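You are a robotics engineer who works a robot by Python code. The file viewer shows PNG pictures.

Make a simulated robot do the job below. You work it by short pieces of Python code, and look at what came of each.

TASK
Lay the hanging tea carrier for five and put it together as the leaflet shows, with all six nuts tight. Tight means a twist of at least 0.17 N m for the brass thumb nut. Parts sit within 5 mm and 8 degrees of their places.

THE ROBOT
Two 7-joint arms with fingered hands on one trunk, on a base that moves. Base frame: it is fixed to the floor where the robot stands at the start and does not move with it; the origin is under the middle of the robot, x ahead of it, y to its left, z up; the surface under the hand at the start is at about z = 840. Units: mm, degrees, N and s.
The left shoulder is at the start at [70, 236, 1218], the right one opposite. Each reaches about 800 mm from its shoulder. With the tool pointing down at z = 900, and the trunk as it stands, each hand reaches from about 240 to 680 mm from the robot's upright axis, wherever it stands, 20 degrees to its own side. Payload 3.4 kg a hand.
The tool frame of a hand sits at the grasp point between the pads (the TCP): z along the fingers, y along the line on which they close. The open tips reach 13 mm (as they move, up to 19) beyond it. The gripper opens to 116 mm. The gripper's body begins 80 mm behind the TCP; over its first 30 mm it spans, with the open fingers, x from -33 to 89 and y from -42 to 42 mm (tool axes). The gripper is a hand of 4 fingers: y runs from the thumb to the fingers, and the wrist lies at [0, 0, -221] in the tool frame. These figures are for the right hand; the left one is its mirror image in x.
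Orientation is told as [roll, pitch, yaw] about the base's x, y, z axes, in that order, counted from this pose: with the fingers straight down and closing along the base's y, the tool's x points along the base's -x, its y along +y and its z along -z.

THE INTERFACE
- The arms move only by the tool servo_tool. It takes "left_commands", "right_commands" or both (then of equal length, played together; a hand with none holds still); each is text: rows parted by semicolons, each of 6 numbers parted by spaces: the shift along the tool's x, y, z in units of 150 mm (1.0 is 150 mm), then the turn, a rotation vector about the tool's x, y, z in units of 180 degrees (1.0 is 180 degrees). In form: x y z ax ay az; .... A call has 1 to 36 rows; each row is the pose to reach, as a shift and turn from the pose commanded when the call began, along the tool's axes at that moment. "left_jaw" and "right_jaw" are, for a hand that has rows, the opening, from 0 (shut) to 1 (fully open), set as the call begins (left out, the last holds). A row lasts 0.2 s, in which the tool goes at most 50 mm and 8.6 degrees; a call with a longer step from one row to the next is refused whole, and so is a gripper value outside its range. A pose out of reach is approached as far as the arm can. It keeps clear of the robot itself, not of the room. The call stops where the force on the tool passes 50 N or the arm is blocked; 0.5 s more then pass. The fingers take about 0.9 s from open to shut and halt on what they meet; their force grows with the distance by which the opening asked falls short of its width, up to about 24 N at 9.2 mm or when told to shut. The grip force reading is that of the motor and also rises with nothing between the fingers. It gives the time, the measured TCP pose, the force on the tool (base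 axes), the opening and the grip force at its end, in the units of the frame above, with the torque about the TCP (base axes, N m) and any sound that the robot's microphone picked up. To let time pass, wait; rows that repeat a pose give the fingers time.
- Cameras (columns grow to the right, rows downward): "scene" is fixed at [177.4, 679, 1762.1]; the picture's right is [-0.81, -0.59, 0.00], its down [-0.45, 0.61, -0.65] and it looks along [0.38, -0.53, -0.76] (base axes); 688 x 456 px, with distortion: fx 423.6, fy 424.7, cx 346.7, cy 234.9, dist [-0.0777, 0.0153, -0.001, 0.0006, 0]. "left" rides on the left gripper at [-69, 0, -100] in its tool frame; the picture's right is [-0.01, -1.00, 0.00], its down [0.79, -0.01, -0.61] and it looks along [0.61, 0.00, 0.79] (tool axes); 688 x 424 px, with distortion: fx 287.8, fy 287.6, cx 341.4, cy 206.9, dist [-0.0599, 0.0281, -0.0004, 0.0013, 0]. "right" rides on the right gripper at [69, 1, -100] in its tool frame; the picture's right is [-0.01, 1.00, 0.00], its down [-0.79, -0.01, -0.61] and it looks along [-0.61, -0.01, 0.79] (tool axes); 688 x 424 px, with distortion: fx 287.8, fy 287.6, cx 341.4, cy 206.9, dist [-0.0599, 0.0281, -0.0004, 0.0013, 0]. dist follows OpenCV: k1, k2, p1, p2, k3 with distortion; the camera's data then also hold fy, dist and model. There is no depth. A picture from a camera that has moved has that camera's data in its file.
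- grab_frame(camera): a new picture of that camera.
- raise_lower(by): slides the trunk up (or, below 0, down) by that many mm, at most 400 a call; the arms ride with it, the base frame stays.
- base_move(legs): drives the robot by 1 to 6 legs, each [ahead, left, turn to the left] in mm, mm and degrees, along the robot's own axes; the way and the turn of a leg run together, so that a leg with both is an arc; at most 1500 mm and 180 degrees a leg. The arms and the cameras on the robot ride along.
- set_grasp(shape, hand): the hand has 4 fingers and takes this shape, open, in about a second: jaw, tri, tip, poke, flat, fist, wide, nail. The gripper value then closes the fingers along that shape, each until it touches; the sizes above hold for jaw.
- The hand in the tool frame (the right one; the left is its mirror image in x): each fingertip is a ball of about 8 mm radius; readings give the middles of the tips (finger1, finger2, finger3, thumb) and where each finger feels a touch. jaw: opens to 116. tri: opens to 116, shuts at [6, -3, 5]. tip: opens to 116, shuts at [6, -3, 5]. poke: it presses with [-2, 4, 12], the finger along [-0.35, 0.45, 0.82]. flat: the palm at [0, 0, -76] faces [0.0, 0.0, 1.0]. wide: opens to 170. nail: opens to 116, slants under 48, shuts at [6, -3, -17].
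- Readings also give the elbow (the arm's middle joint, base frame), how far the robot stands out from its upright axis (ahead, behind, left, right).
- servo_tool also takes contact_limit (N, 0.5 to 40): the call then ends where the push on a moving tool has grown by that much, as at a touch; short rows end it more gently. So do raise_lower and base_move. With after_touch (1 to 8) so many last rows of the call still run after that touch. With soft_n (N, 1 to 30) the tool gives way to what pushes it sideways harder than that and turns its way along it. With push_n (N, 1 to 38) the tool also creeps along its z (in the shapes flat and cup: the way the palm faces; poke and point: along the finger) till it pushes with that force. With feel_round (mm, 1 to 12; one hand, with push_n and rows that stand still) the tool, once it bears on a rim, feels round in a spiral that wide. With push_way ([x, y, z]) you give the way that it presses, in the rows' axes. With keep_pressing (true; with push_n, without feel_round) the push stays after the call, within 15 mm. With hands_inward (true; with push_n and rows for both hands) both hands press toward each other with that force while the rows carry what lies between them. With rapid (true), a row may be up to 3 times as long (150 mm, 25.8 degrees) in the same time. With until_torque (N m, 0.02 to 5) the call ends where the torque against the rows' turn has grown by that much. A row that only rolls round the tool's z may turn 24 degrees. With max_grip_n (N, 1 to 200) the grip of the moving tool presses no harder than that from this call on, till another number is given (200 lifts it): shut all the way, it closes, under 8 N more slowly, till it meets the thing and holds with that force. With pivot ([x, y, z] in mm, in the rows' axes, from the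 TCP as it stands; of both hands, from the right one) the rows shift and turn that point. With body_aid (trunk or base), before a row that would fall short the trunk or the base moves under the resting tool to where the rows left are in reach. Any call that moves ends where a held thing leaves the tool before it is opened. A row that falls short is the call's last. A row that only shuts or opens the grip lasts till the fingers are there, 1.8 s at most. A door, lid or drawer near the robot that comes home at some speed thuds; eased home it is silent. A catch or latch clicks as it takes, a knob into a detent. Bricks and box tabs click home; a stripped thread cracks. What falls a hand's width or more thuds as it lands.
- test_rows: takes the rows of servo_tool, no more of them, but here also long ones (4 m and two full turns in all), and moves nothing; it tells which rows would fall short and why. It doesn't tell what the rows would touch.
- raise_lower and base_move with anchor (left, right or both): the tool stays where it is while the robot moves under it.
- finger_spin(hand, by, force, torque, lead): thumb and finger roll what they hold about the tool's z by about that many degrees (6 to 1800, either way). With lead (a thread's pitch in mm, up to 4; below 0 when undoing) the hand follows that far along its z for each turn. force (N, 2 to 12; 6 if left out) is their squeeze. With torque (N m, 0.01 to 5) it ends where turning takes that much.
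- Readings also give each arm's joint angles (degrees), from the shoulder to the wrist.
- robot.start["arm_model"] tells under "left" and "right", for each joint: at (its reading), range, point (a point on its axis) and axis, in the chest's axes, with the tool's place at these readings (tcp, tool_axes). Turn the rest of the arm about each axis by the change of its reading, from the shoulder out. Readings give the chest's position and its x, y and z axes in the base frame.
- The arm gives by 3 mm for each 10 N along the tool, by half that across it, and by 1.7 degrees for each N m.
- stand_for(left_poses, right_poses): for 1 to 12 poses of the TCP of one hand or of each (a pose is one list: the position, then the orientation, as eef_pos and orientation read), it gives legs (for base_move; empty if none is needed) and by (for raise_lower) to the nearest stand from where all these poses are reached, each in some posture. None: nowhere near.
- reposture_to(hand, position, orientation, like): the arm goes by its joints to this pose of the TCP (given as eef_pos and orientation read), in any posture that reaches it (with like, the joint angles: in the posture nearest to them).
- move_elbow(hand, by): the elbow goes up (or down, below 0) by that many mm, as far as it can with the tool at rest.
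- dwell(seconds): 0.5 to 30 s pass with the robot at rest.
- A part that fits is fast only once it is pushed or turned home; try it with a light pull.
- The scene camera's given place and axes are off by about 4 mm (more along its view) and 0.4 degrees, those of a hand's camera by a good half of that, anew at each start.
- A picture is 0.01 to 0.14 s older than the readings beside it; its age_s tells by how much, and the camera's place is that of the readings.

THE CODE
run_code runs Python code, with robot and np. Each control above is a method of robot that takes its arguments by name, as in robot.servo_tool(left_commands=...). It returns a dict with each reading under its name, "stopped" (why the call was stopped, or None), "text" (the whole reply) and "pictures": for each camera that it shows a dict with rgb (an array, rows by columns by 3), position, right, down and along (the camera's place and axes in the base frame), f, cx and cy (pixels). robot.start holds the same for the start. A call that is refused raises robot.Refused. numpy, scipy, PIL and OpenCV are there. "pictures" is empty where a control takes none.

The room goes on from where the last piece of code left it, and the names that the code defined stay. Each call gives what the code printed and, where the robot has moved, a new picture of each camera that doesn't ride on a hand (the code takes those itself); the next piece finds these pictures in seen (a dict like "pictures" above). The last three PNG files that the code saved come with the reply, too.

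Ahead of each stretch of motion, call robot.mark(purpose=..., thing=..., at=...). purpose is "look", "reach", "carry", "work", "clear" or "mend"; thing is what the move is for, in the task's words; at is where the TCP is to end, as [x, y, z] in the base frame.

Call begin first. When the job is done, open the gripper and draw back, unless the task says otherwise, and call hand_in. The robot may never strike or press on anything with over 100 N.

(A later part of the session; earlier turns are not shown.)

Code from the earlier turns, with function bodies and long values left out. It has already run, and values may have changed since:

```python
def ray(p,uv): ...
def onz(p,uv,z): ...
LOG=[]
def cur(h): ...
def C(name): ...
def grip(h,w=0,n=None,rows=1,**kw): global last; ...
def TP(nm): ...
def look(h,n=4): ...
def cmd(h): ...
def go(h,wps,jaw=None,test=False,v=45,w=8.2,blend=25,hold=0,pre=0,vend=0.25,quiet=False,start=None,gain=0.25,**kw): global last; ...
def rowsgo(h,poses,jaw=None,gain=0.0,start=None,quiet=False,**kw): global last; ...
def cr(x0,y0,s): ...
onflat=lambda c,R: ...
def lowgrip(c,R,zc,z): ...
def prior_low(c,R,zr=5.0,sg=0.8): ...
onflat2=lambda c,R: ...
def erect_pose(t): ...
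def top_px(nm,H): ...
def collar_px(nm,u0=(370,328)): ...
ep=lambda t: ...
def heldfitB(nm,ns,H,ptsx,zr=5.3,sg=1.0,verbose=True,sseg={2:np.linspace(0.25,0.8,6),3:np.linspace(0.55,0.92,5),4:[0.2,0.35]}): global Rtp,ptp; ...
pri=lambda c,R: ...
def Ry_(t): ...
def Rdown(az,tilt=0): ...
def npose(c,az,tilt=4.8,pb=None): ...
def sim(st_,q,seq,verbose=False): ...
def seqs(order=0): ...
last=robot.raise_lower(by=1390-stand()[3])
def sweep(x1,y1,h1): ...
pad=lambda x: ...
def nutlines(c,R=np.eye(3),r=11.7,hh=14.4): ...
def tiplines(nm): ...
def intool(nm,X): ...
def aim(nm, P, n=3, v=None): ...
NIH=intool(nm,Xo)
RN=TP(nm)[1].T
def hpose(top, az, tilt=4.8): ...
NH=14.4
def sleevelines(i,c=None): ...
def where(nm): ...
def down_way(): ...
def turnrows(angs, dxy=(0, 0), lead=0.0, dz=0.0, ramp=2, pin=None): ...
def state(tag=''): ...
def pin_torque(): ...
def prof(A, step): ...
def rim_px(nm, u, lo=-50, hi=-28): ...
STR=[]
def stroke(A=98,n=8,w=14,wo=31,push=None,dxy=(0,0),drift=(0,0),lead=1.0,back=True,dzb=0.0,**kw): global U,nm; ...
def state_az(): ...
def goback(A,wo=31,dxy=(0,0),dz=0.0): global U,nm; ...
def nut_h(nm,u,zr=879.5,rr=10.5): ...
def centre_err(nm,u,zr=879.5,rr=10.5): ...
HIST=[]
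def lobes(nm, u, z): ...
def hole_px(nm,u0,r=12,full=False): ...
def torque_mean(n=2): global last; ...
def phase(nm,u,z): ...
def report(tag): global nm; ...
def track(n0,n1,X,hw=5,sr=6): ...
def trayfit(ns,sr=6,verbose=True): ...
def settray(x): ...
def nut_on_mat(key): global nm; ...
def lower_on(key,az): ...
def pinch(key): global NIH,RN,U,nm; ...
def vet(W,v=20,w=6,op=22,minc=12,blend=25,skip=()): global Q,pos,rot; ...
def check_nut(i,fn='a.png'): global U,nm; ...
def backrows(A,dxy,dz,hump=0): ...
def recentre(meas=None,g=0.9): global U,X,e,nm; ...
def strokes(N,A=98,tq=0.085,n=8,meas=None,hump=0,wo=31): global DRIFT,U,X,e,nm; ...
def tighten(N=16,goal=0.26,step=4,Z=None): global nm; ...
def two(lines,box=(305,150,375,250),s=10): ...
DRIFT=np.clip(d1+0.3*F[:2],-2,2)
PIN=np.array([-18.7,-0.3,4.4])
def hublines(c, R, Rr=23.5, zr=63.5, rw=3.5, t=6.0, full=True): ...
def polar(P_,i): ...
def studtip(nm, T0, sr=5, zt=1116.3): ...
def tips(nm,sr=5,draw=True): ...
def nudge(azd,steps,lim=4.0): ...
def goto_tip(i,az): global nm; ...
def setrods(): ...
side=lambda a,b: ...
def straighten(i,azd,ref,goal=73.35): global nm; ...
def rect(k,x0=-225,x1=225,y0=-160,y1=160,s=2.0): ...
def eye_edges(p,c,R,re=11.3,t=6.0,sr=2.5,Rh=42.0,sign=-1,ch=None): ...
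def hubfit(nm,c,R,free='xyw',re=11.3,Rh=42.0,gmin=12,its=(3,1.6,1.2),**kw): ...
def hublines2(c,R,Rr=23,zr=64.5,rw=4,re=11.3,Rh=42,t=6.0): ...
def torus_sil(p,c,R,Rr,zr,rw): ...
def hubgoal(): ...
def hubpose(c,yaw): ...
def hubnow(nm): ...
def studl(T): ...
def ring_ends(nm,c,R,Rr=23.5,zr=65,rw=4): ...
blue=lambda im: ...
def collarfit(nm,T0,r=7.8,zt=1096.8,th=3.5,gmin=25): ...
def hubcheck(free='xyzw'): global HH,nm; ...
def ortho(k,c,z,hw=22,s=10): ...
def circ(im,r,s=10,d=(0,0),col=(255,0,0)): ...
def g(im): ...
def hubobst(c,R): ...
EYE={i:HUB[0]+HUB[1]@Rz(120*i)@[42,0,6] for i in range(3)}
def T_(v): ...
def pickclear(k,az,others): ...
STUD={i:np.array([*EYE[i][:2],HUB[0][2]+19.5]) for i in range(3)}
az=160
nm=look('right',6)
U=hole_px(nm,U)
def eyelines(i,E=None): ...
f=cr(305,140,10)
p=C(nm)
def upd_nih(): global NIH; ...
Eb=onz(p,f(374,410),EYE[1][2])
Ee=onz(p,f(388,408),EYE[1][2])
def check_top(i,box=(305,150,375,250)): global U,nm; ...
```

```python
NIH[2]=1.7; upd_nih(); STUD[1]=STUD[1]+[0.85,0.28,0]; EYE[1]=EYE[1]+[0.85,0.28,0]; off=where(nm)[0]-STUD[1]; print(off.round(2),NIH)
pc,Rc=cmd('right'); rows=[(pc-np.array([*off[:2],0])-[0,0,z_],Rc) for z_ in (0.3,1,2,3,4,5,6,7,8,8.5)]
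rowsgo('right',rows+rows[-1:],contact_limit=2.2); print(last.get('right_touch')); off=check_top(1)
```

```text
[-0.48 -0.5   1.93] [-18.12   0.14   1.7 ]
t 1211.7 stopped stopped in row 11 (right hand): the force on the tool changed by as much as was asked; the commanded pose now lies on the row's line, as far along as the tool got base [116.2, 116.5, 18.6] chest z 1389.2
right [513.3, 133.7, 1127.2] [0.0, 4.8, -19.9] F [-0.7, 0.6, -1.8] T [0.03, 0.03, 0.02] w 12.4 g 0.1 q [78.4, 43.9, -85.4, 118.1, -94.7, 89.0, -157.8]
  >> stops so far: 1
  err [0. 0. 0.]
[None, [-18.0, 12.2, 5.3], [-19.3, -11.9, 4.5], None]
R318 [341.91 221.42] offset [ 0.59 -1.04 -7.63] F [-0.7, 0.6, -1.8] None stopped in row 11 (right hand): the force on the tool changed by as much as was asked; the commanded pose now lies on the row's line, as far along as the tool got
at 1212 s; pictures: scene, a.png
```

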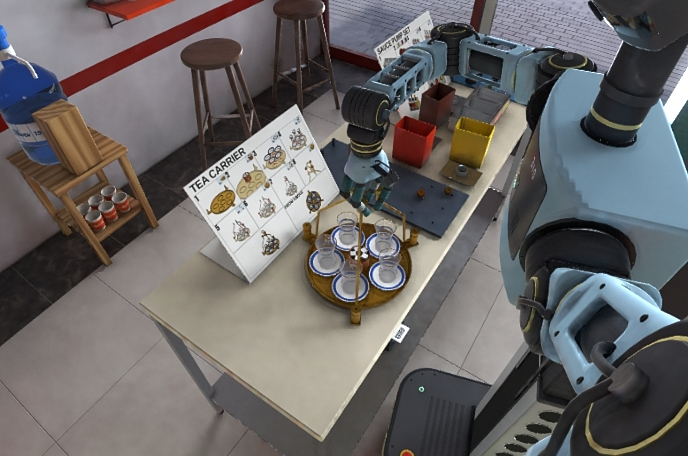

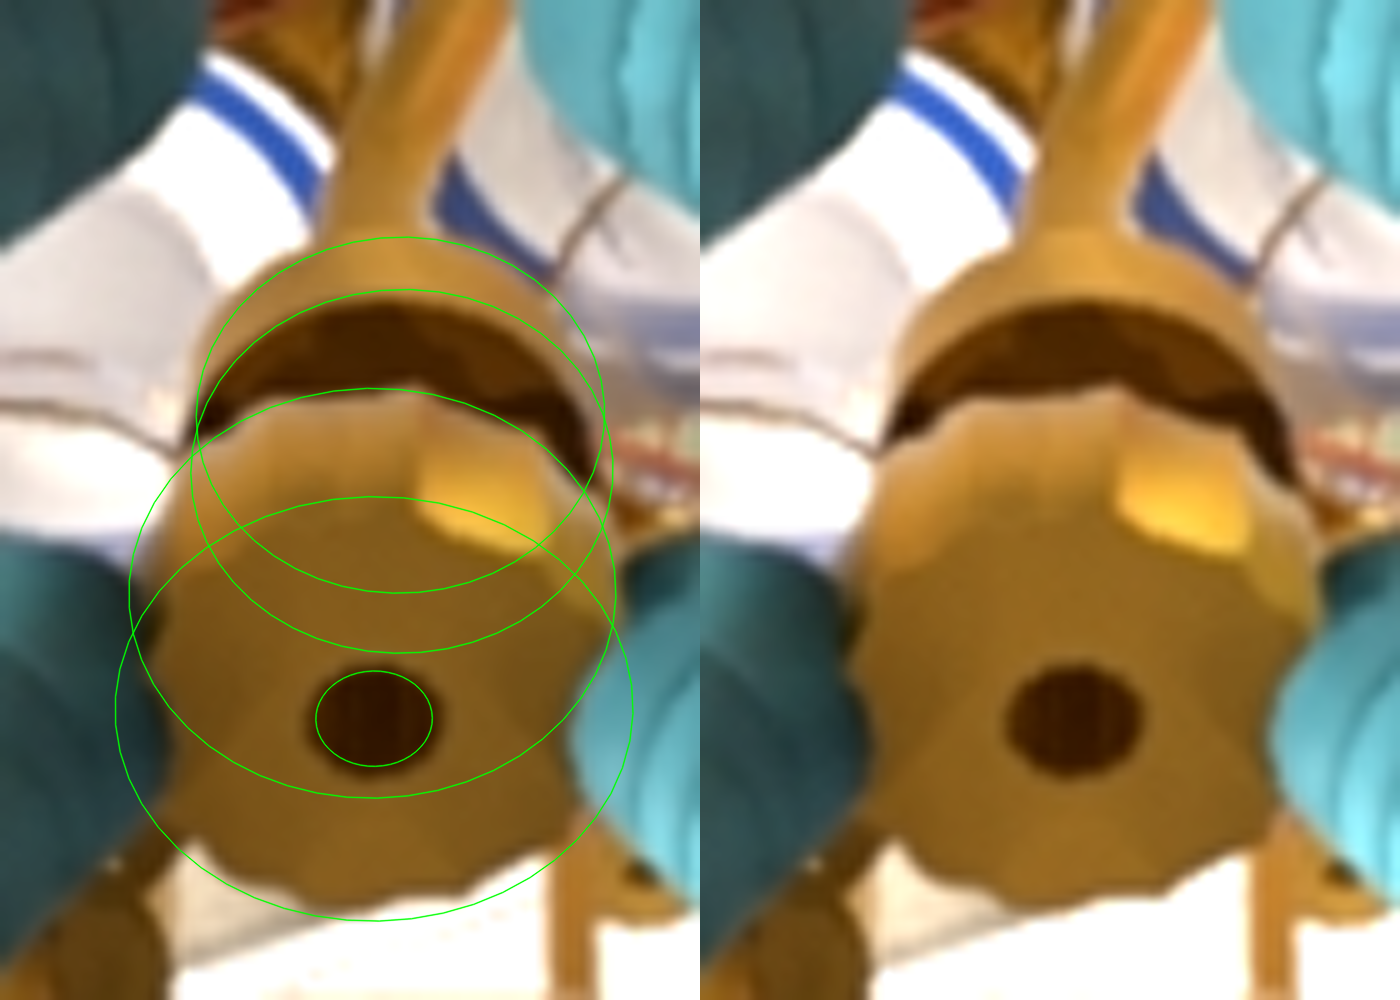

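```python
robot.mark(purpose='work',thing='brass thumb nut: screw it onto the arm\'s top stud',at=(cmd('right')[0]-[0,0,5]).round().tolist())
rows=turnrows([0,0,0]+prof(62,8.3)); rows+=rows[-1:]*2
rowsgo('right',rows,jaw=8,max_grip_n=8,push_n=2.5,push_way=down_way()); state(); off=check_top(1)
```

```text
t 1215.4 stopped None base [116.2, 116.5, 18.6] chest z 1389.2
right [526.4, 146.7, 1125.9] [-0.1, 4.5, -81.9] F [-0.9, -1.6, 2.0] T [-0.09, -0.02, 0.03] w 11.1 g 7.7 q [75.7, 43.7, -82.8, 117.9, -99.8, 87.7, -96.4]
  >> stops so far: 1
  err [0. 0. 0.]
 t 1215.4 pin [ 528.7  128.5 1120. ] az 98.1 F [-0.9, -1.6, 2.0] mean [-0.12, -0.38, 2.5] T [-0.09, -0.02, 0.03] g 7.7 w 11.1 [[-18.0, 11.2, 4.3], [-19.2, -11.3, 5.5]] |  
R319 [341.25 223.16] offset [-0.18 -2.26 -8.97] F [-0.9, -1.6, 2.0] [-0.12, -0.38, 2.5] None
at 1215 s; pictures: scene, a.png
```

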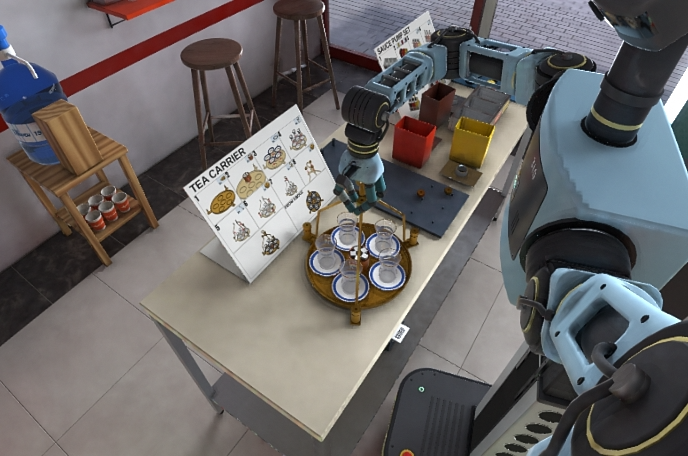

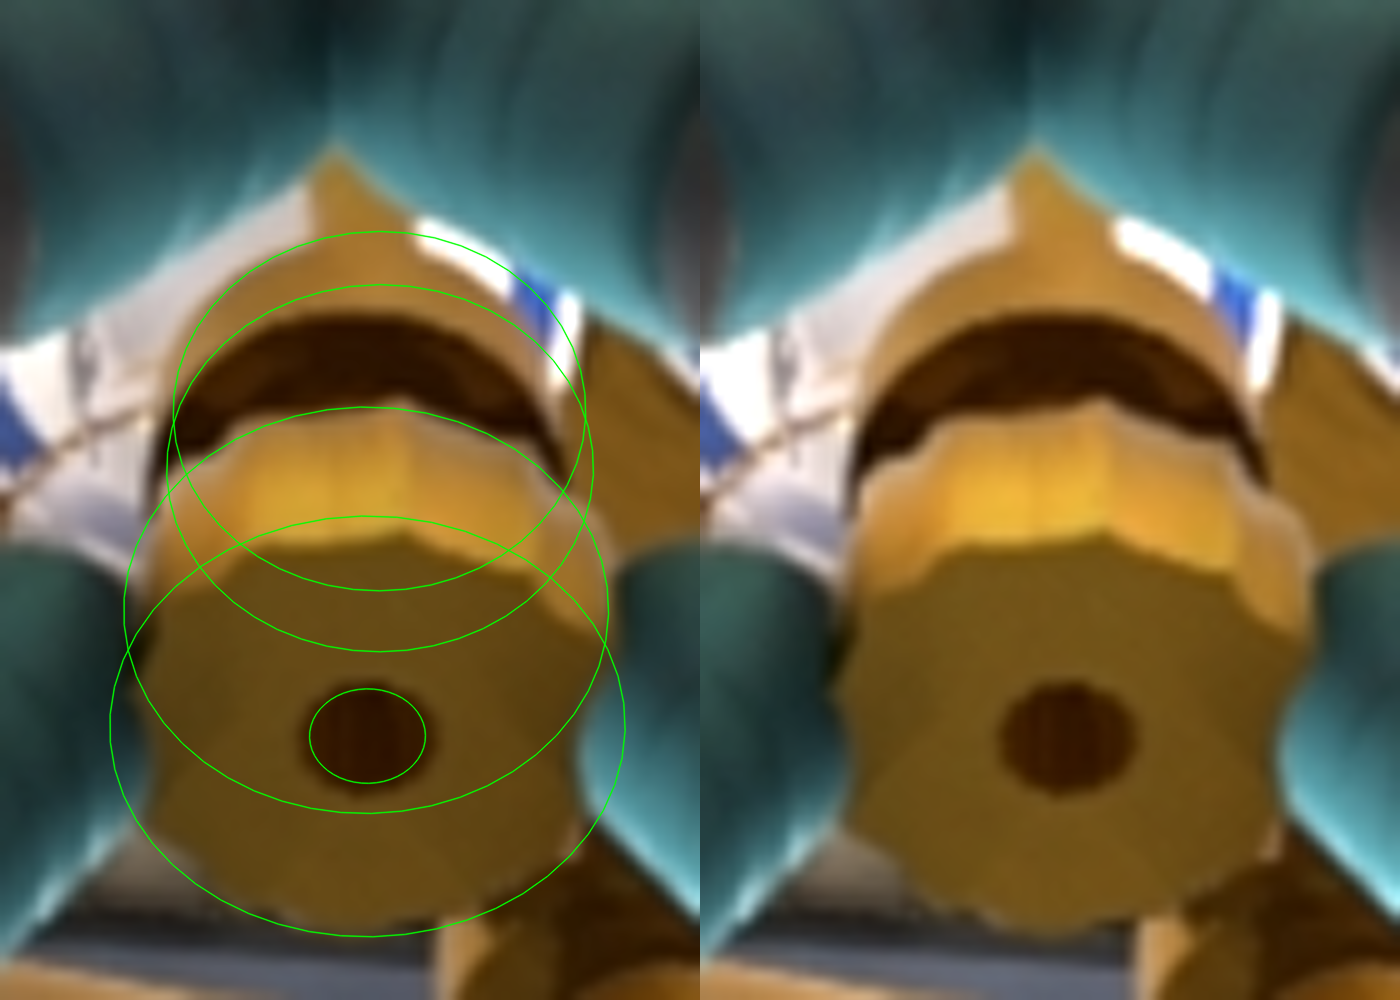

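```python
ZE=1103.6
meas=lambda nm,u:centre_err(nm,u,zr=ZE,rr=10.8)
X,e=meas(nm,U); print(X.round(2),e.round(2),'gap',round(X[2]-NH-ZE,2))
def strokes(N,A=67,tq=0.085,n=8,meas=None,hump=0,wo=31,wj=12,zstop=None):
    global U,nm,X,e,DRIFT
    for k in range(N):
        if np.linalg.norm(e)>2.3: recentre(meas)
        rows=turnrows([0,0]+prof(A,8.3),lead=1.0); dr=DRIFT.copy()
        rows=[(p+np.array([*dr,0])*max(0,j-1)/(len(rows)-2),R) for j,(p,R) in enumerate(rows)]; rows+=rows[-1:]*2
        rowsgo('right',rows,jaw=wj,max_grip_n=n,quiet=True); T=pin_torque(); stp=last['stopped']; snd=last.get('sound'); gf=last['right_finger_force']
        if T>0.065: Ts=torque_mean(2); print('   torques',Ts.round(3)); T=Ts.mean()
        F=np.array(last.get('right_mean force') or last['right_ft_force']); tch=[t for t in (last.get('right_touch') or []) if t is not None]; az1=state_az()
        n1=look('right',1); STR.append(n1); u1=hole_px(n1,U)
        if stp or len(tch)<2: state('stopped'); return
        DRIFT=np.clip(DRIFT+0.15*F[:2],-2.5,2.5); cor=np.clip(0.4*e,-1,1)
        rowsgo('right',backrows(A,-dr+cor[:2],cor[2],hump),jaw=wo,rapid=True,quiet=True)
        nm=look('right',2); STR.append(nm); U=hole_px(nm,U,r=12); X,e=meas(nm,U); HIST.append((X,T))
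        print('t',last['time'],'F',F.round(1),'T',round(T,3),'g',gf,len(tch),'end hole',u1.round(1),'| nut',X.round(2),'gap',round(X[2]-NH-ZE,2),'ph',float(phase(nm,U,X[2])[2][2]),'err',e.round(1),'az',round(az1,1),round(state_az(),1),'drift',DRIFT.round(1),snd or '',last['stopped'] or '')
        if T>tq or np.linalg.norm(F[:2])>6 or np.linalg.norm(e)>4.5 or last['stopped']: print('halt'); return
        if zstop is not None and X[2]-NH-ZE<zstop: print('near the seat'); return
DRIFT=np.zeros(2); HIST=[]
rowsgo('right',backrows(67,(0,0),0.3),jaw=31,rapid=True,quiet=True); state(); nm=look('right',2); U=hole_px(nm,U); X,e=meas(nm,U); print(U,X.round(2),e.round(2),'gap',round(X[2]-NH-ZE,2),phase(nm,U,X[2])[2])
if np.linalg.norm(e)<4 and not last['stopped']: strokes(2,67,meas=meas)
two(nutlines(X,r=12,hh=10),box=(290,150,390,290),s=7)
```

```text
[ 528.85  128.38 1124.72] [-0.27  0.87 -0.14] gap 6.72
 t 1218.0 pin [ 528.2  127.3 1119.6] az 164.9 F [-0.5, 1.1, -0.4] mean None T [-0.02, 0.0, 0.02] g 0.0 w 31.1 [] |  
[343.81 224.91] [ 528.82  128.72 1124.42] [ 0.44  0.9  -0.22] gap 6.42 (12, np.float64(0.25), np.float64(2.3))
t 1228.3 F [-0.1 -0.5 -1.3] T -0.007 g 7.7 2 end hole [341.4 223. ] | nut [ 528.57  128.91 1124.1 ] gap 6.1 ph 4.7 err [-1.   0.6  1. ] az 98.1 164.9 drift [-0.  -0.1]  
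t 1238.7 F [-0.1 -2.4  0.7] T 0.028 g 7.7 2 end hole [342.9 224.8] | nut [ 529.3   129.69 1124.28] gap 6.28 ph 28.3 err [1.1 1.  0.1] az 98.2 165.1 drift [-0.  -0.4]
at 1239 s; pictures: scene, a.png
```

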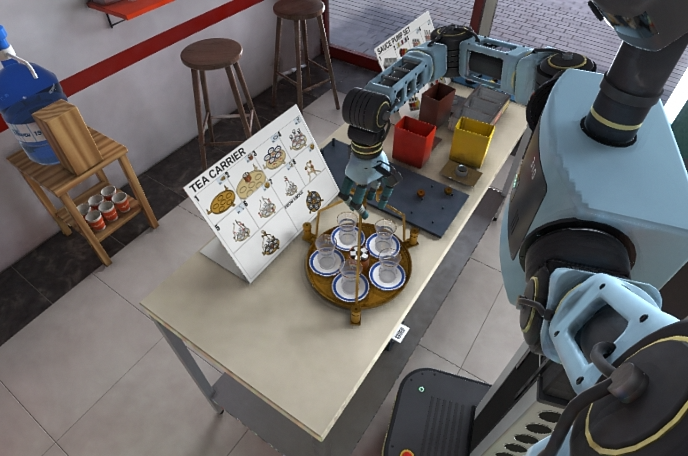

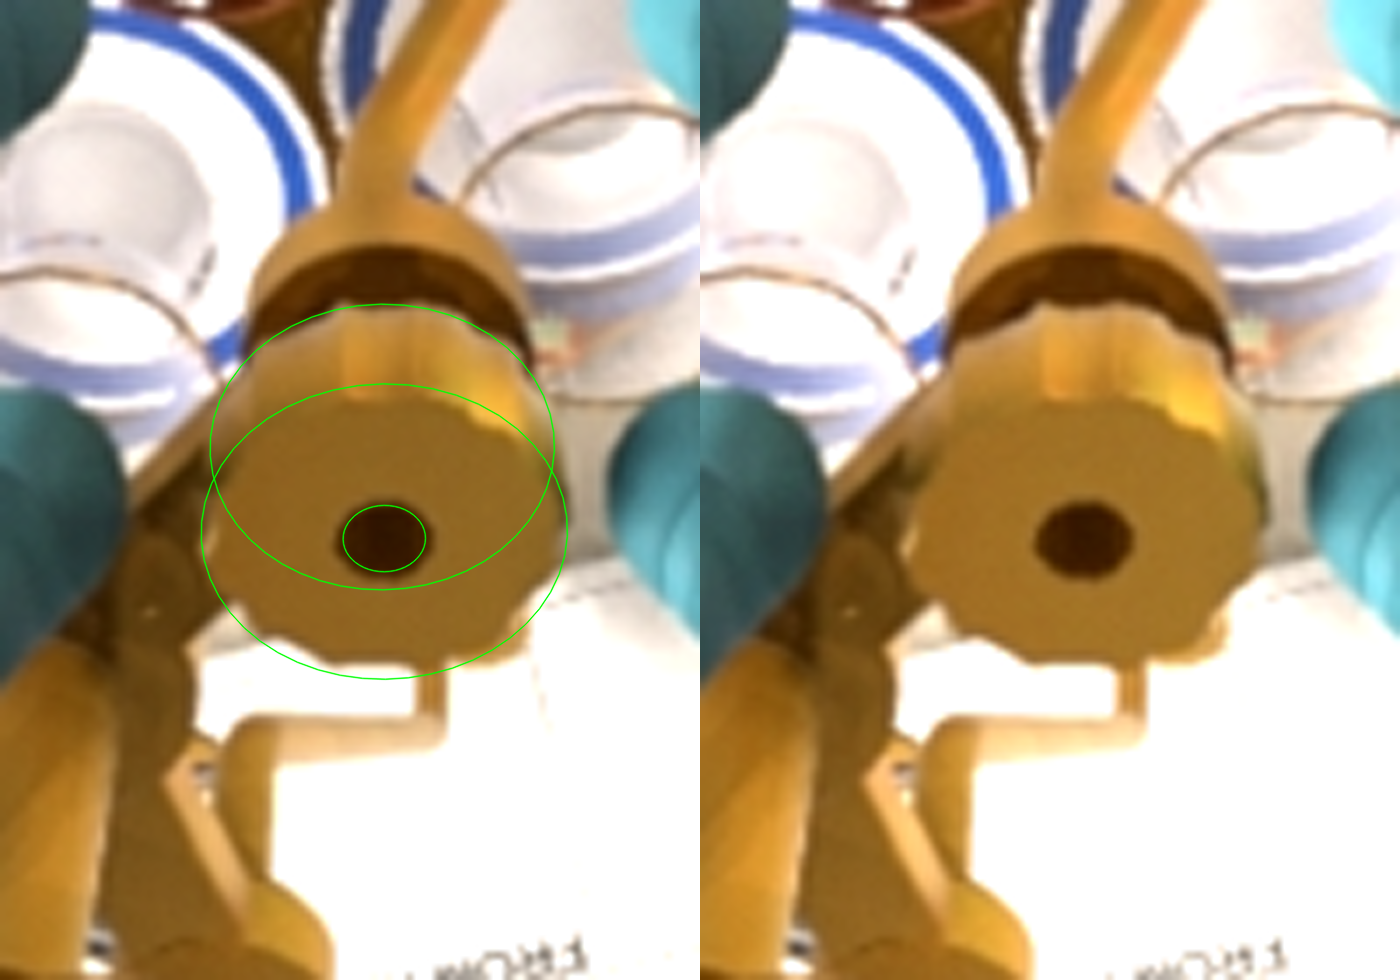

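```python
strokes(6,67,meas=meas)
two(nutlines(X,r=12,hh=10),box=(290,150,390,290),s=6)
```

```text
t 1249.1 F [-1.2  0.9 -1.9] T 0.02 g 7.5 2 end hole [342.6 225.8] | nut [ 528.95  129.12 1123.65] gap 5.65 ph 23.8 err [-0.2 -0.5  0.1] az 98.2 165.1 drift [-0.2 -0.3]  
t 1259.8 F [-0.7  0.1  0.8] T 0.012 g 8.2 2 end hole [341.2 226.1] | nut [ 529.09  128.37 1123.82] gap 5.82 ph 14.4 err [ 1.7  0.  -0.8] az 97.9 165.2 drift [-0.3 -0.3]  
t 1270.3 F [-1.8  1.5 -1.2] T 0.009 g 8.0 2 end hole [341.7 225.8] | nut [ 528.87  128.81 1123.53] gap 5.53 ph 11.0 err [-0.9 -0.  -0.2] az 98.0 165.2 drift [-0.6 -0.1]  
t 1277.2 F [-0.  -1.6  2.4] T 0.055 g 0.1 2 end hole [342.5 224.6] | nut [ 529.77  129.92 1123.44] gap 5.44 ph 2.1 err [-0.1  0.6  0.2] az 98.1 164.9 drift [-0.6 -0.3]  
t 1284.1 F [0.2 0.2 0.1] T 0.016 g 8.0 2 end hole [343.3 225.8] | nut [ 529.9   129.46 1123.47] gap 5.47 ph 29.8 err [-0.8  0.6 -0.4] az 98.2 164.9 drift [-0.6 -0.3]  
t 1294.7 F [-0.9 -1.7 -1.9] T 0.009 g 8.0 2 end hole [342.4 222.1] | nut [ 529.37  129.06 1123.34] gap 5.34 ph 22.7 err [ 0.8  0.3 -0.5] az 98.1 165.0 drift [-0.7 -0.5]
at 1295 s; pictures: scene, a.png
```

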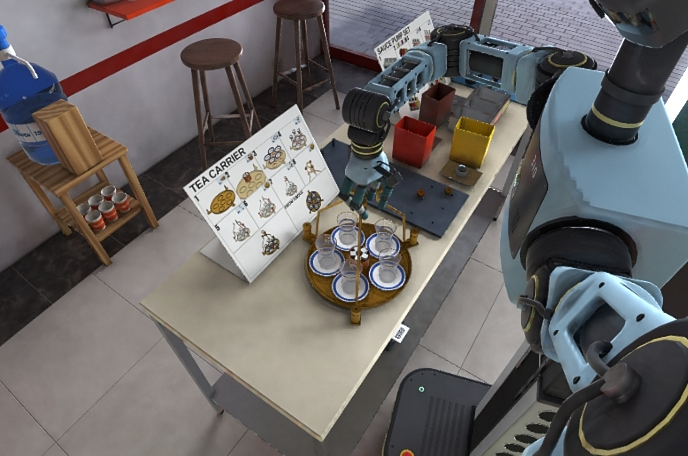

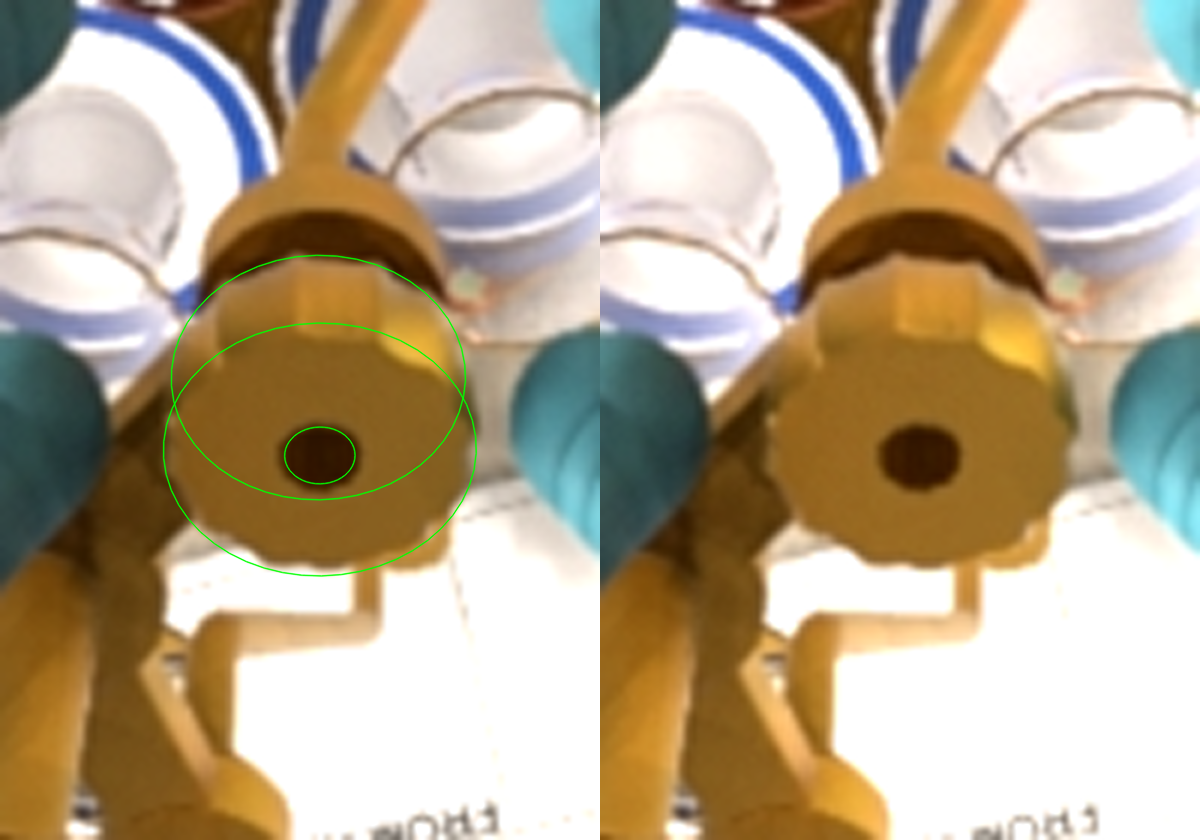

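```python
strokes(12,67,meas=meas,zstop=2.7)
two(nutlines(X,r=12,hh=10),box=(290,150,390,290),s=6)
```

```text
t 1301.2 F [-0.2  0.3  0.8] T 0.044 g 0.1 2 end hole [342.3 225.6] | nut [ 529.51  128.72 1123.31] gap 5.31 ph 7.3 err [0.8 0.2 0.4] az 98.2 164.9 drift [-0.7 -0.5]  
t 1307.7 F [-0.1  1.   2. ] T 0.04 g 0.1 2 end hole [342.3 225.6] | nut [ 530.01  128.98 1122.99] gap 4.99 ph 2.5 err [-2.1 -0.8  0.1] az 98.2 164.9 drift [-0.7 -0.3]  
   torques [0.07 0.   0.01]
t 1319.0 F [-0.6 -3.  -1.7] T 0.027 g 7.9 2 end hole [339.5 221.4] | nut [ 529.99  129.96 1122.84] gap 4.84 ph 28.1 err [-0.5  0.   1. ] az 97.8 165.1 drift [-0.8 -0.8]  
t 1325.3 F [ 1.5 -0.2 -1.4] T 0.012 g 8.1 2 end hole [343.8 226.3] | nut [ 529.26  129.24 1122.63] gap 4.63 ph 19.6 err [ 0.2 -0.   1. ] az 98.2 165.1 drift [-0.6 -0.8]  
t 1336.0 F [-0.1  2.3 -1.7] T -0.004 g 7.6 2 end hole [342.7 225.9] | nut [ 528.97  128.08 1121.93] gap 3.93 ph 20.2 err [ 1.3 -0.9 -0.4] az 98.2 165.1 drift [-0.6 -0.4]  
t 1346.4 F [-0.5  1.4 -2.1] T 0.046 g 7.9 2 end hole [342.3 226.5] | nut [ 528.79  128.26 1121.4 ] gap 3.4 ph 12.4 err [-1.1 -0.4 -1.6] az 98.0 165.0 drift [-0.7 -0.2]  
t 1352.7 F [-0.8 -1.1  0.4] T 0.007 g 8.3 2 end hole [341.2 222.7] | nut [ 528.96  128.17 1122.39] gap 4.39 ph 8.3 err [-1.1  0.4  1.2] az 98.3 165.3 drift [-0.8 -0.4]  
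t 1363.0 F [ 0.1  0.  -1.2] T 0.038 g 7.7 2 end hole [342.7 223.6] | nut [ 528.56  129.08 1121.8 ] gap 3.8 ph 2.6 err [-0.1  0.7  0.6] az 98.2 164.7 drift [-0.8 -0.4]  
t 1373.6 F [-1.   0.4 -0.7] T 0.016 g 7.9 2 end hole [341.9 225.2] | nut [ 528.98  128.78 1121.73] gap 3.73 ph 29.3 err [ 0.5 -0.   0.5] az 98.0 165.1 drift [-0.9 -0.3]  
t 1380.5 F [ 1.   0.8 -1.6] T 0.019 g 7.4 2 end hole [343.3 226.9] | nut [ 529.69  128.44 1121.17] gap 3.17 ph 21.6 err [-1.1 -2.3 -0.6] az 98.4 165.0 drift [-0.8 -0.2]  
  recentred [341.75 226.08] [ 528.31  127.47 1121.37] [ 0.9 -0.2 -0.3]
t 1387.3 F [ 0.4  1.4 -2.1] T -0.0 g 7.9 2 end hole [341.9 225.6] | nut [ 528.88  127.61 1120.11] gap 2.11 ph 16.6 err [-0.3  0.8 -0.9] az 98.2 165.0 drift [-0.7  0. ]  
near the seat
at 1387 s; pictures: scene, a.png
```

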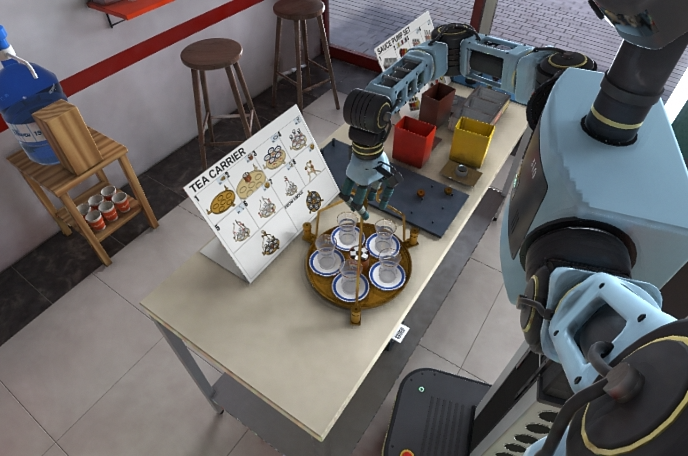

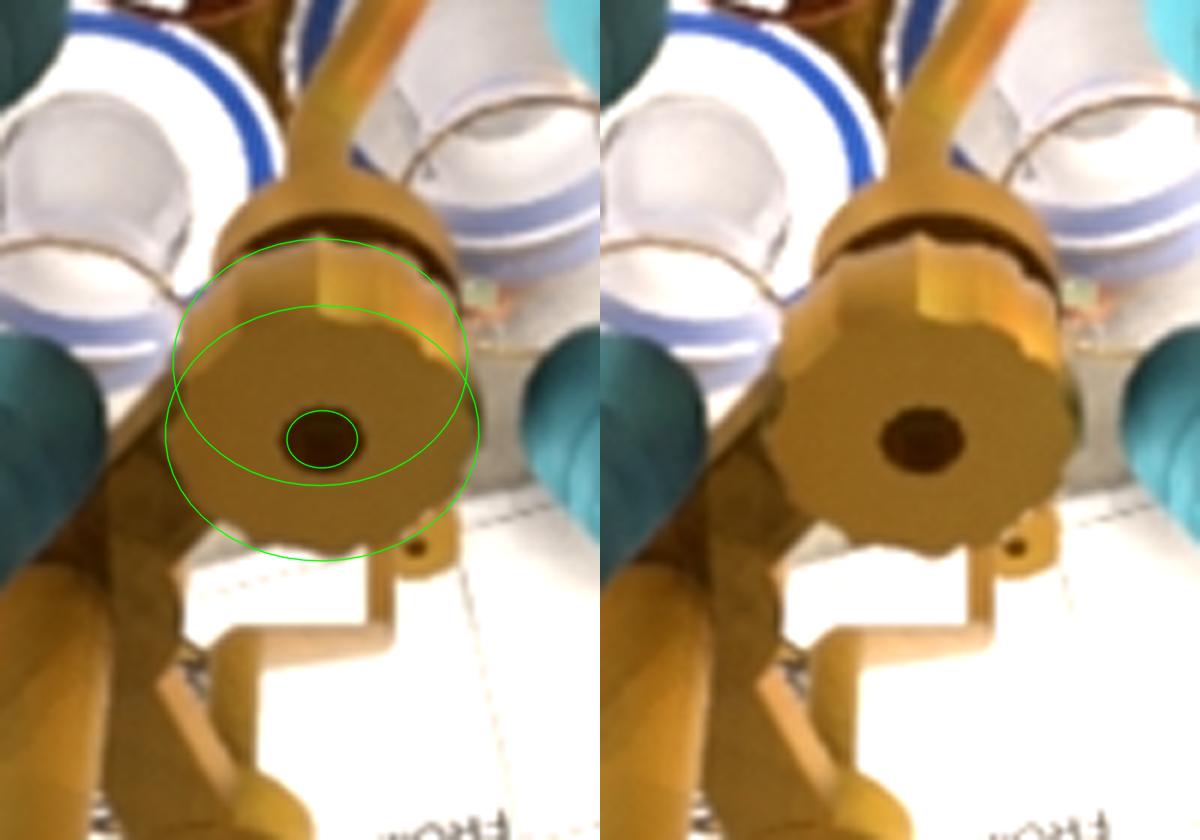

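```python
ZF={'z':ZE+NH+2.7,'n':len(HIST),'A':67}
def measf(nm,u):
    Xm=nut_h(nm,u,ZE,10.8); zp=ZF['z']-(len(HIST)+1-ZF['n'])*ZF['A']/360 if ZF.get('step',True) and len(STR)!=ZF.get('s') else ZF['z']
    ZF['n']=len(HIST)+1; ZF['s']=len(STR); ZF['raw']=Xm[2]-NH-ZE
    ZF['z']=zp+0.25*np.clip(Xm[2]-zp,-0.8,0.8); X=onz(C(nm),u,ZF['z']); e=intool(nm,X-[0,0,5])-PIN; print('    raw gap',round(ZF['raw'],2),end=' '); return X,TP(nm)[1]@e
ZF['s']=len(STR)
strokes(8,67,meas=measf,n=13,wj=8,tq=0.075)
two(nutlines(X,r=12,hh=10),box=(290,150,390,290),s=6)
```

```text
raw gap 2.01 t 1398.7 F [-0.4 -2.2 -2.1] T 0.033 g 12.9 2 end hole [341.4 221.2] | nut [ 526.87  128.31 1120.39] gap 2.39 ph 10.8 err [-0.9  0.1  1.2] az 98.1 165.3 drift [-0.8 -0.3]  
    raw gap 1.62 t 1406.5 F [ 0.6 -1.  -1.5] T 0.022 g 10.1 2 end hole [340.8 224.6] | nut [ 527.78  127.42 1120.06] gap 2.06 ph 6.5 err [ 0.2 -0.4 -1.2] az 98.1 165.0 drift [-0.7 -0.5]  
    raw gap 1.87 t 1418.1 F [ 0.1  0.2 -1.9] T 0.047 g 12.8 2 end hole [340.8 223. ] | nut [ 527.83  127.54 1119.87] gap 1.87 ph 5.9 err [ 0.2 -0.2 -0.5] az 98.1 165.2 drift [-0.7 -0.4]  
   torques [0.11 0.14 0.09]
    raw gap 1.76 t 1429.5 F [ 0.2 -2.1 -1.3] T 0.115 g 13.3 2 end hole [341.6 221.8] | nut [ 528.19  128.03 1119.7 ] gap 1.7 ph 0.7 err [0.  1.3 1.1] az 98.2 164.8 drift [-0.6 -0.8]  
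halt
at 1429 s; pictures: scene, a.png
```

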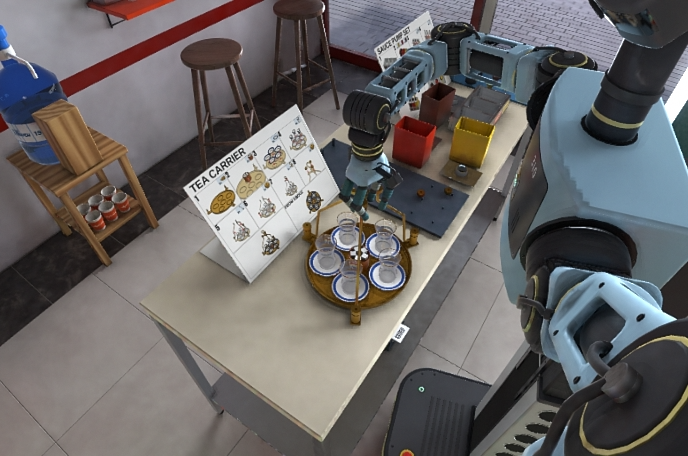

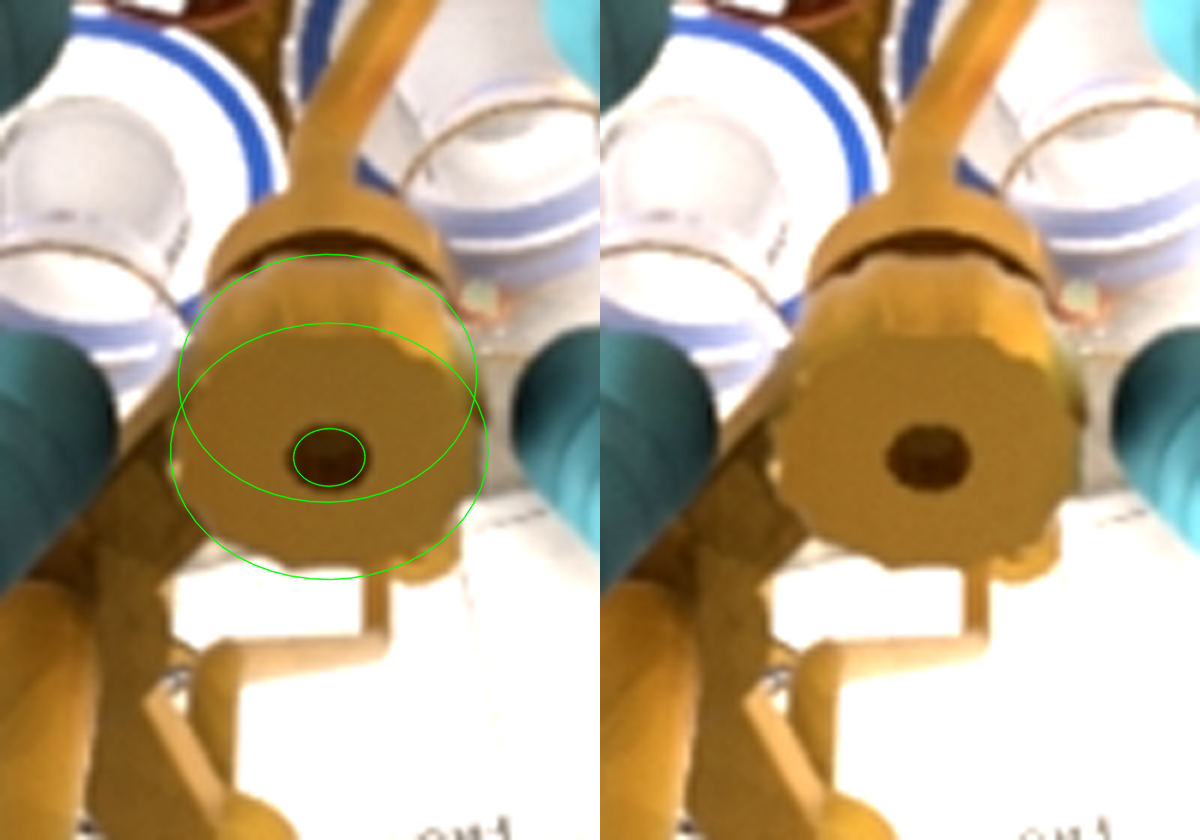

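```python
print(U); ok=tighten(13,goal=0.255,step=4.5); print(ok); two([],box=(290,150,390,290),s=6)
```

```text
[344.38 225.79]
t 1435.2 stopped None base [116.2, 116.5, 18.6] chest z 1393.6
right [512.6, 131.4, 1120.4] [0.2, 4.7, -15.2] F [3.0, -0.9, -1.6] T [-0.05, 0.01, 0.0] w 6.0 g 23.9 q [78.2, 44.2, -87.0, 118.3, -95.7, 87.7, -162.7]
  >> stops so far: 1
  tips [[18.9, 5.5, 4.2], [-19.6, 15.6, 4.1], [-19.2, -16.4, 3.8], [18.8, -4.6, 2.7]] {'right_touch': [None, [-17.2, 11.9, 4.2], [-17.0, -12.8, 5.1], None]}
gripped [341.53 221.8 ] -0.003
0 az 160.9 T 0.074 F tool [-3.3 -0.3  1.1] hole [341.28 220.45] [[-17.0, 10.6, 4.4], [-17.5, -11.5, 3.8]]  
1 az 156.3 T 0.11 F tool [-5.4  0.4  1.1] hole [341.77 219.39] [[-16.7, 10.7, 4.0], [-16.0, -12.1, 4.3]]  
slipping
False
at 1438 s; pictures: scene, a.png
```

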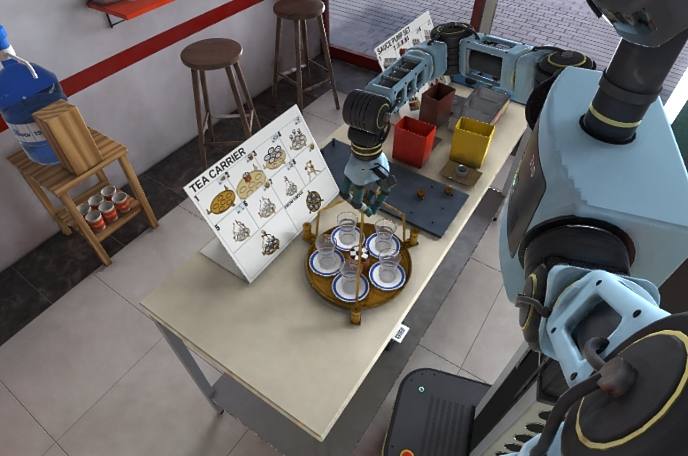

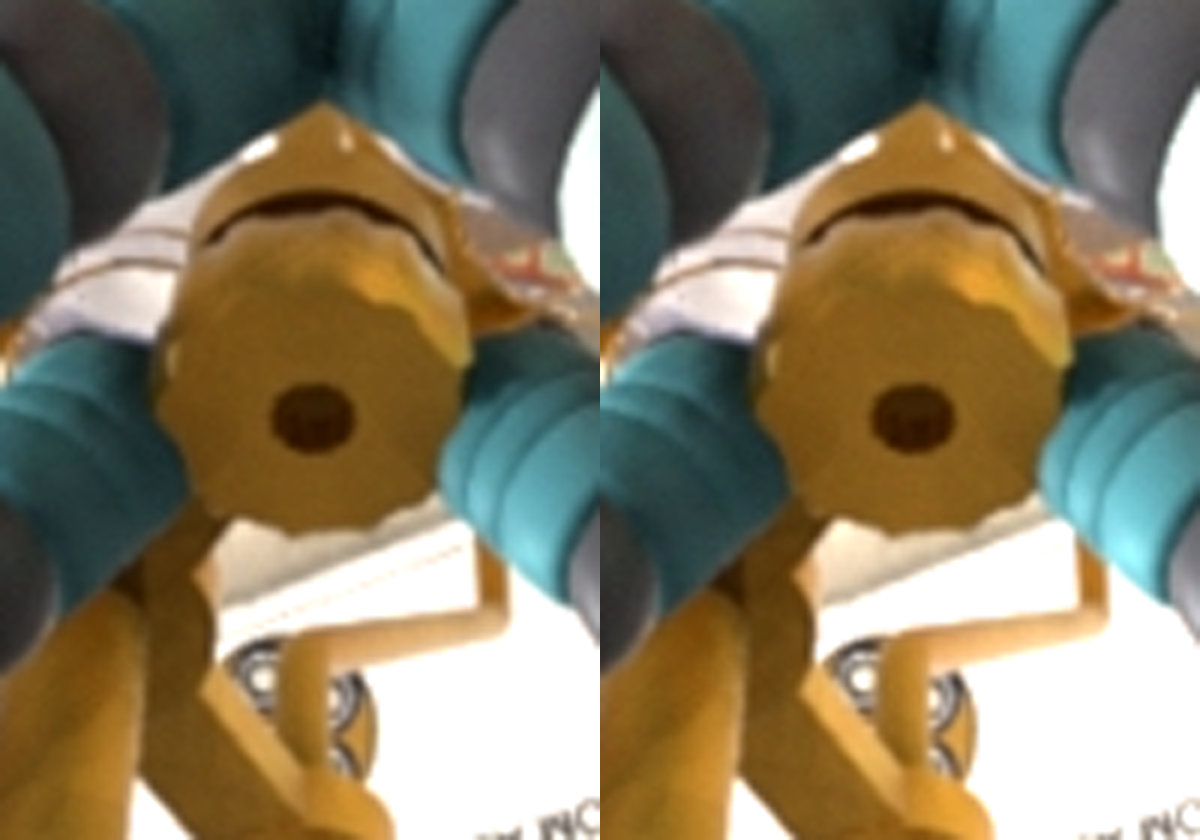

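```python
R=cur('right')[1]; xh=R[:,0].copy(); xh[2]=0; xh/=np.linalg.norm(xh)
rowsgo('right',backrows(8.7,(xh*1.2+[0,0.9,0])[:2],0.6)+[],jaw=31,quiet=True); state()
nm=look('right',4); U=hole_px(nm,(342,226)); ZF['step']=False; X,e=measf(nm,U); print(U,X.round(2),'e tool',(TP(nm)[1].T@e).round(2),phase(nm,U,X[2])[2],last['right_fingertips'])
two(nutlines(X,r=12,hh=10),box=(290,150,390,290),s=7)
```

```text
t 1440.4 pin [ 527.6  127.7 1116.1] az 164.4 F [-0.2, -0.9, 0.1] mean None T [0.01, -0.01, 0.0] g 0.2 w 30.4 [] |  
    raw gap 1.78 [340.27 223.95] [ 528.17  127.77 1119.72] e tool [-0.33 -0.63  1.07] (12, np.float64(0.25), np.float64(28.4)) [[18.9, 23.0, 4.7], [-19.4, 24.0, 5.2], [-19.7, -23.4, 5.0], [17.6, -23.7, 4.7]]
at 1440 s; pictures: scene, a.png
```

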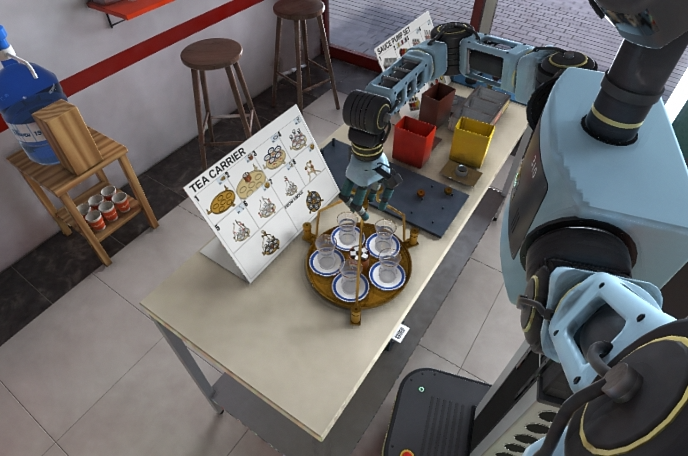

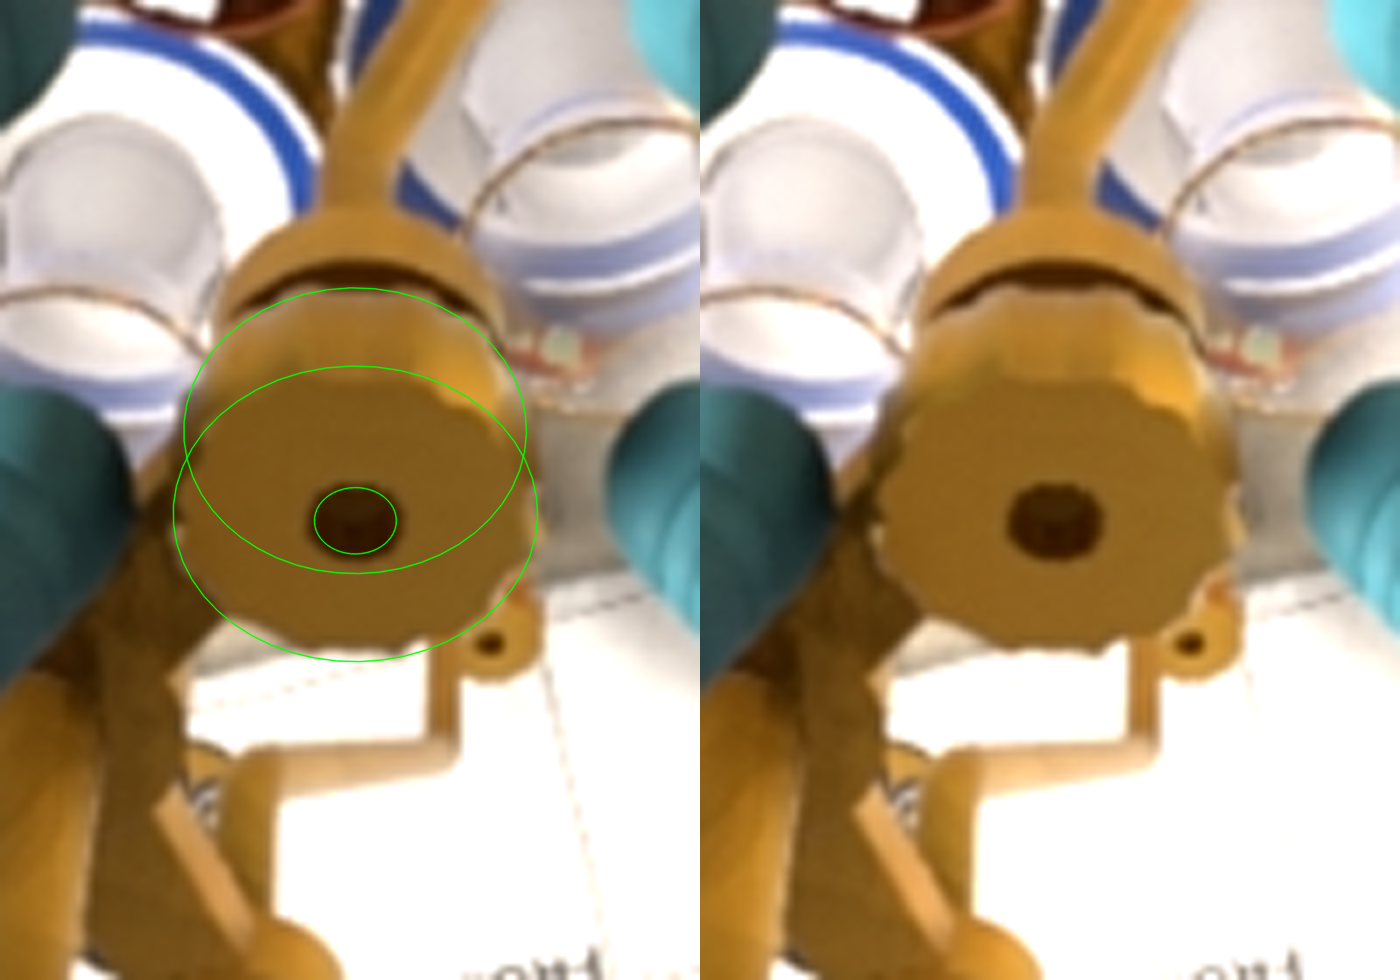

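```python
def shift_tool(v):
    global nm,U,X,e
    pc,Rc=cmd('right'); rowsgo('right',[(pc+Rc@np.array(v,float),Rc)]*2,quiet=True); nm=look('right',3); U=hole_px(nm,(342,226)); X,e=measf(nm,U); print(U,X.round(2),'e tool',(TP(nm)[1].T@e).round(2),'az',round(state_az(),1))
shift_tool([1.1,-0.6,1.0])
```

```text
raw gap 1.65 [340.87 226.32] [ 527.24  126.44 1119.71] e tool [-0.66 -0.36 -0.22] az 164.4
at 1441 s; pictures: scene
```

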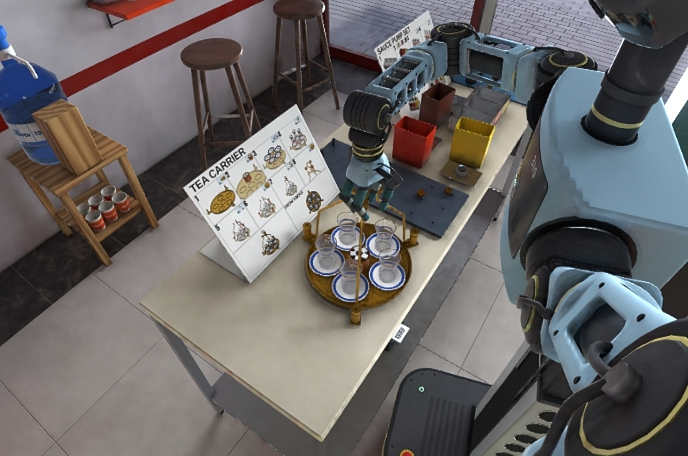

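```python
ok=tighten(13,goal=0.255,step=4.5); print(ok); two([],box=(290,150,390,290),s=6)
```

```text
t 1446.8 stopped None base [116.2, 116.5, 18.6] chest z 1392.6
right [509.1, 132.7, 1119.6] [0.0, 4.7, -15.5] F [0.9, -0.6, -1.0] T [-0.03, 0.0, 0.03] w 6.0 g 24.5 q [77.9, 44.1, -86.9, 118.5, -95.8, 87.9, -162.0]
  >> stops so far: 1
  tips [[19.0, 5.7, 4.3], [-18.8, 16.2, 4.0], [-19.4, -18.0, 3.5], [18.4, -4.6, 3.4]] {'right_touch': [None, [-17.8, 12.4, 3.9], [-17.1, -13.3, 4.1], None]}
gripped [340.75 225.95] 0.028
0 az 160.3 T 0.082 F tool [-3.8 -0.7  1.3] hole [340.78 224.09] [[-16.8, 12.0, 3.3], [-16.9, -13.1, 4.1]]  
1 az 155.7 T 0.083 F tool [-3.9 -0.8  0.8] hole [341.15 225.24] [[-16.8, 11.7, 4.4], [-17.8, -13.0, 3.9]]  
2 az 151.2 T 0.044 F tool [-2.3 -0.2  1.2] hole [340.97 226.91] [[-17.9, 11.1, 4.1], [-19.8, -13.2, 3.6]]  
3 az 146.8 T 0.06 F tool [-0.7  0.   4. ] hole [341.22 226.93] [[-18.1, 11.0, 3.5], [-19.0, -11.6, 4.3]]  
4 az 142.3 T 0.127 F tool [0.5 0.7 1.1] hole [341.75 226.74] [[-17.8, 11.1, 4.4], [-19.3, -12.1, 4.1]]  
5 az 138.0 T 0.169 F tool [-0.  -0.5  1.7] hole [341.48 227.14] [[-18.3, 11.2, 3.8], [-18.6, -11.3, 4.2]]  
6 az 133.5 T 0.168 F tool [-0.4  0.7  1.8] hole [341.71 227.33] [[-18.5, 10.8, 3.9], [-17.9, -12.6, 3.9]]  
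7 az 129.3 T 0.143 F tool [-1.  -0.2  0.9] hole [341.6  227.48] [[-19.2, 10.9, 4.2], [-18.7, -11.8, 3.7]]  
8 az 124.6 T 0.171 F tool [-1.6 -0.6  3.8] hole [341.46 227.16] [[-19.3, 10.3, 4.0], [-16.7, -11.9, 4.2]]  
9 az 120.1 T 0.205 F tool [-1.   0.3  1.8] hole [341.67 227.36] [[-18.6, 11.7, 4.1], [-18.1, -11.7, 3.9]]  
10 az 115.6 T 0.215 F tool [-1.2  1.4  1.8] hole [341.81 227.57] [[-19.3, 12.5, 4.0], [-18.4, -12.0, 3.6]]  
11 az 111.4 T 0.222 F tool [-2.   0.2  1.3] hole [341.56 227.69] [[-19.2, 11.6, 4.2], [-18.6, -11.8, 3.6]]  
12 az 106.8 T 0.211 F tool [-1.1  1.6  1.3] hole [341.77 227.49] [[-18.9, 12.2, 4.0], [-18.0, -11.5, 4.5]]  
False
at 1461 s; pictures: scene, a.png
```

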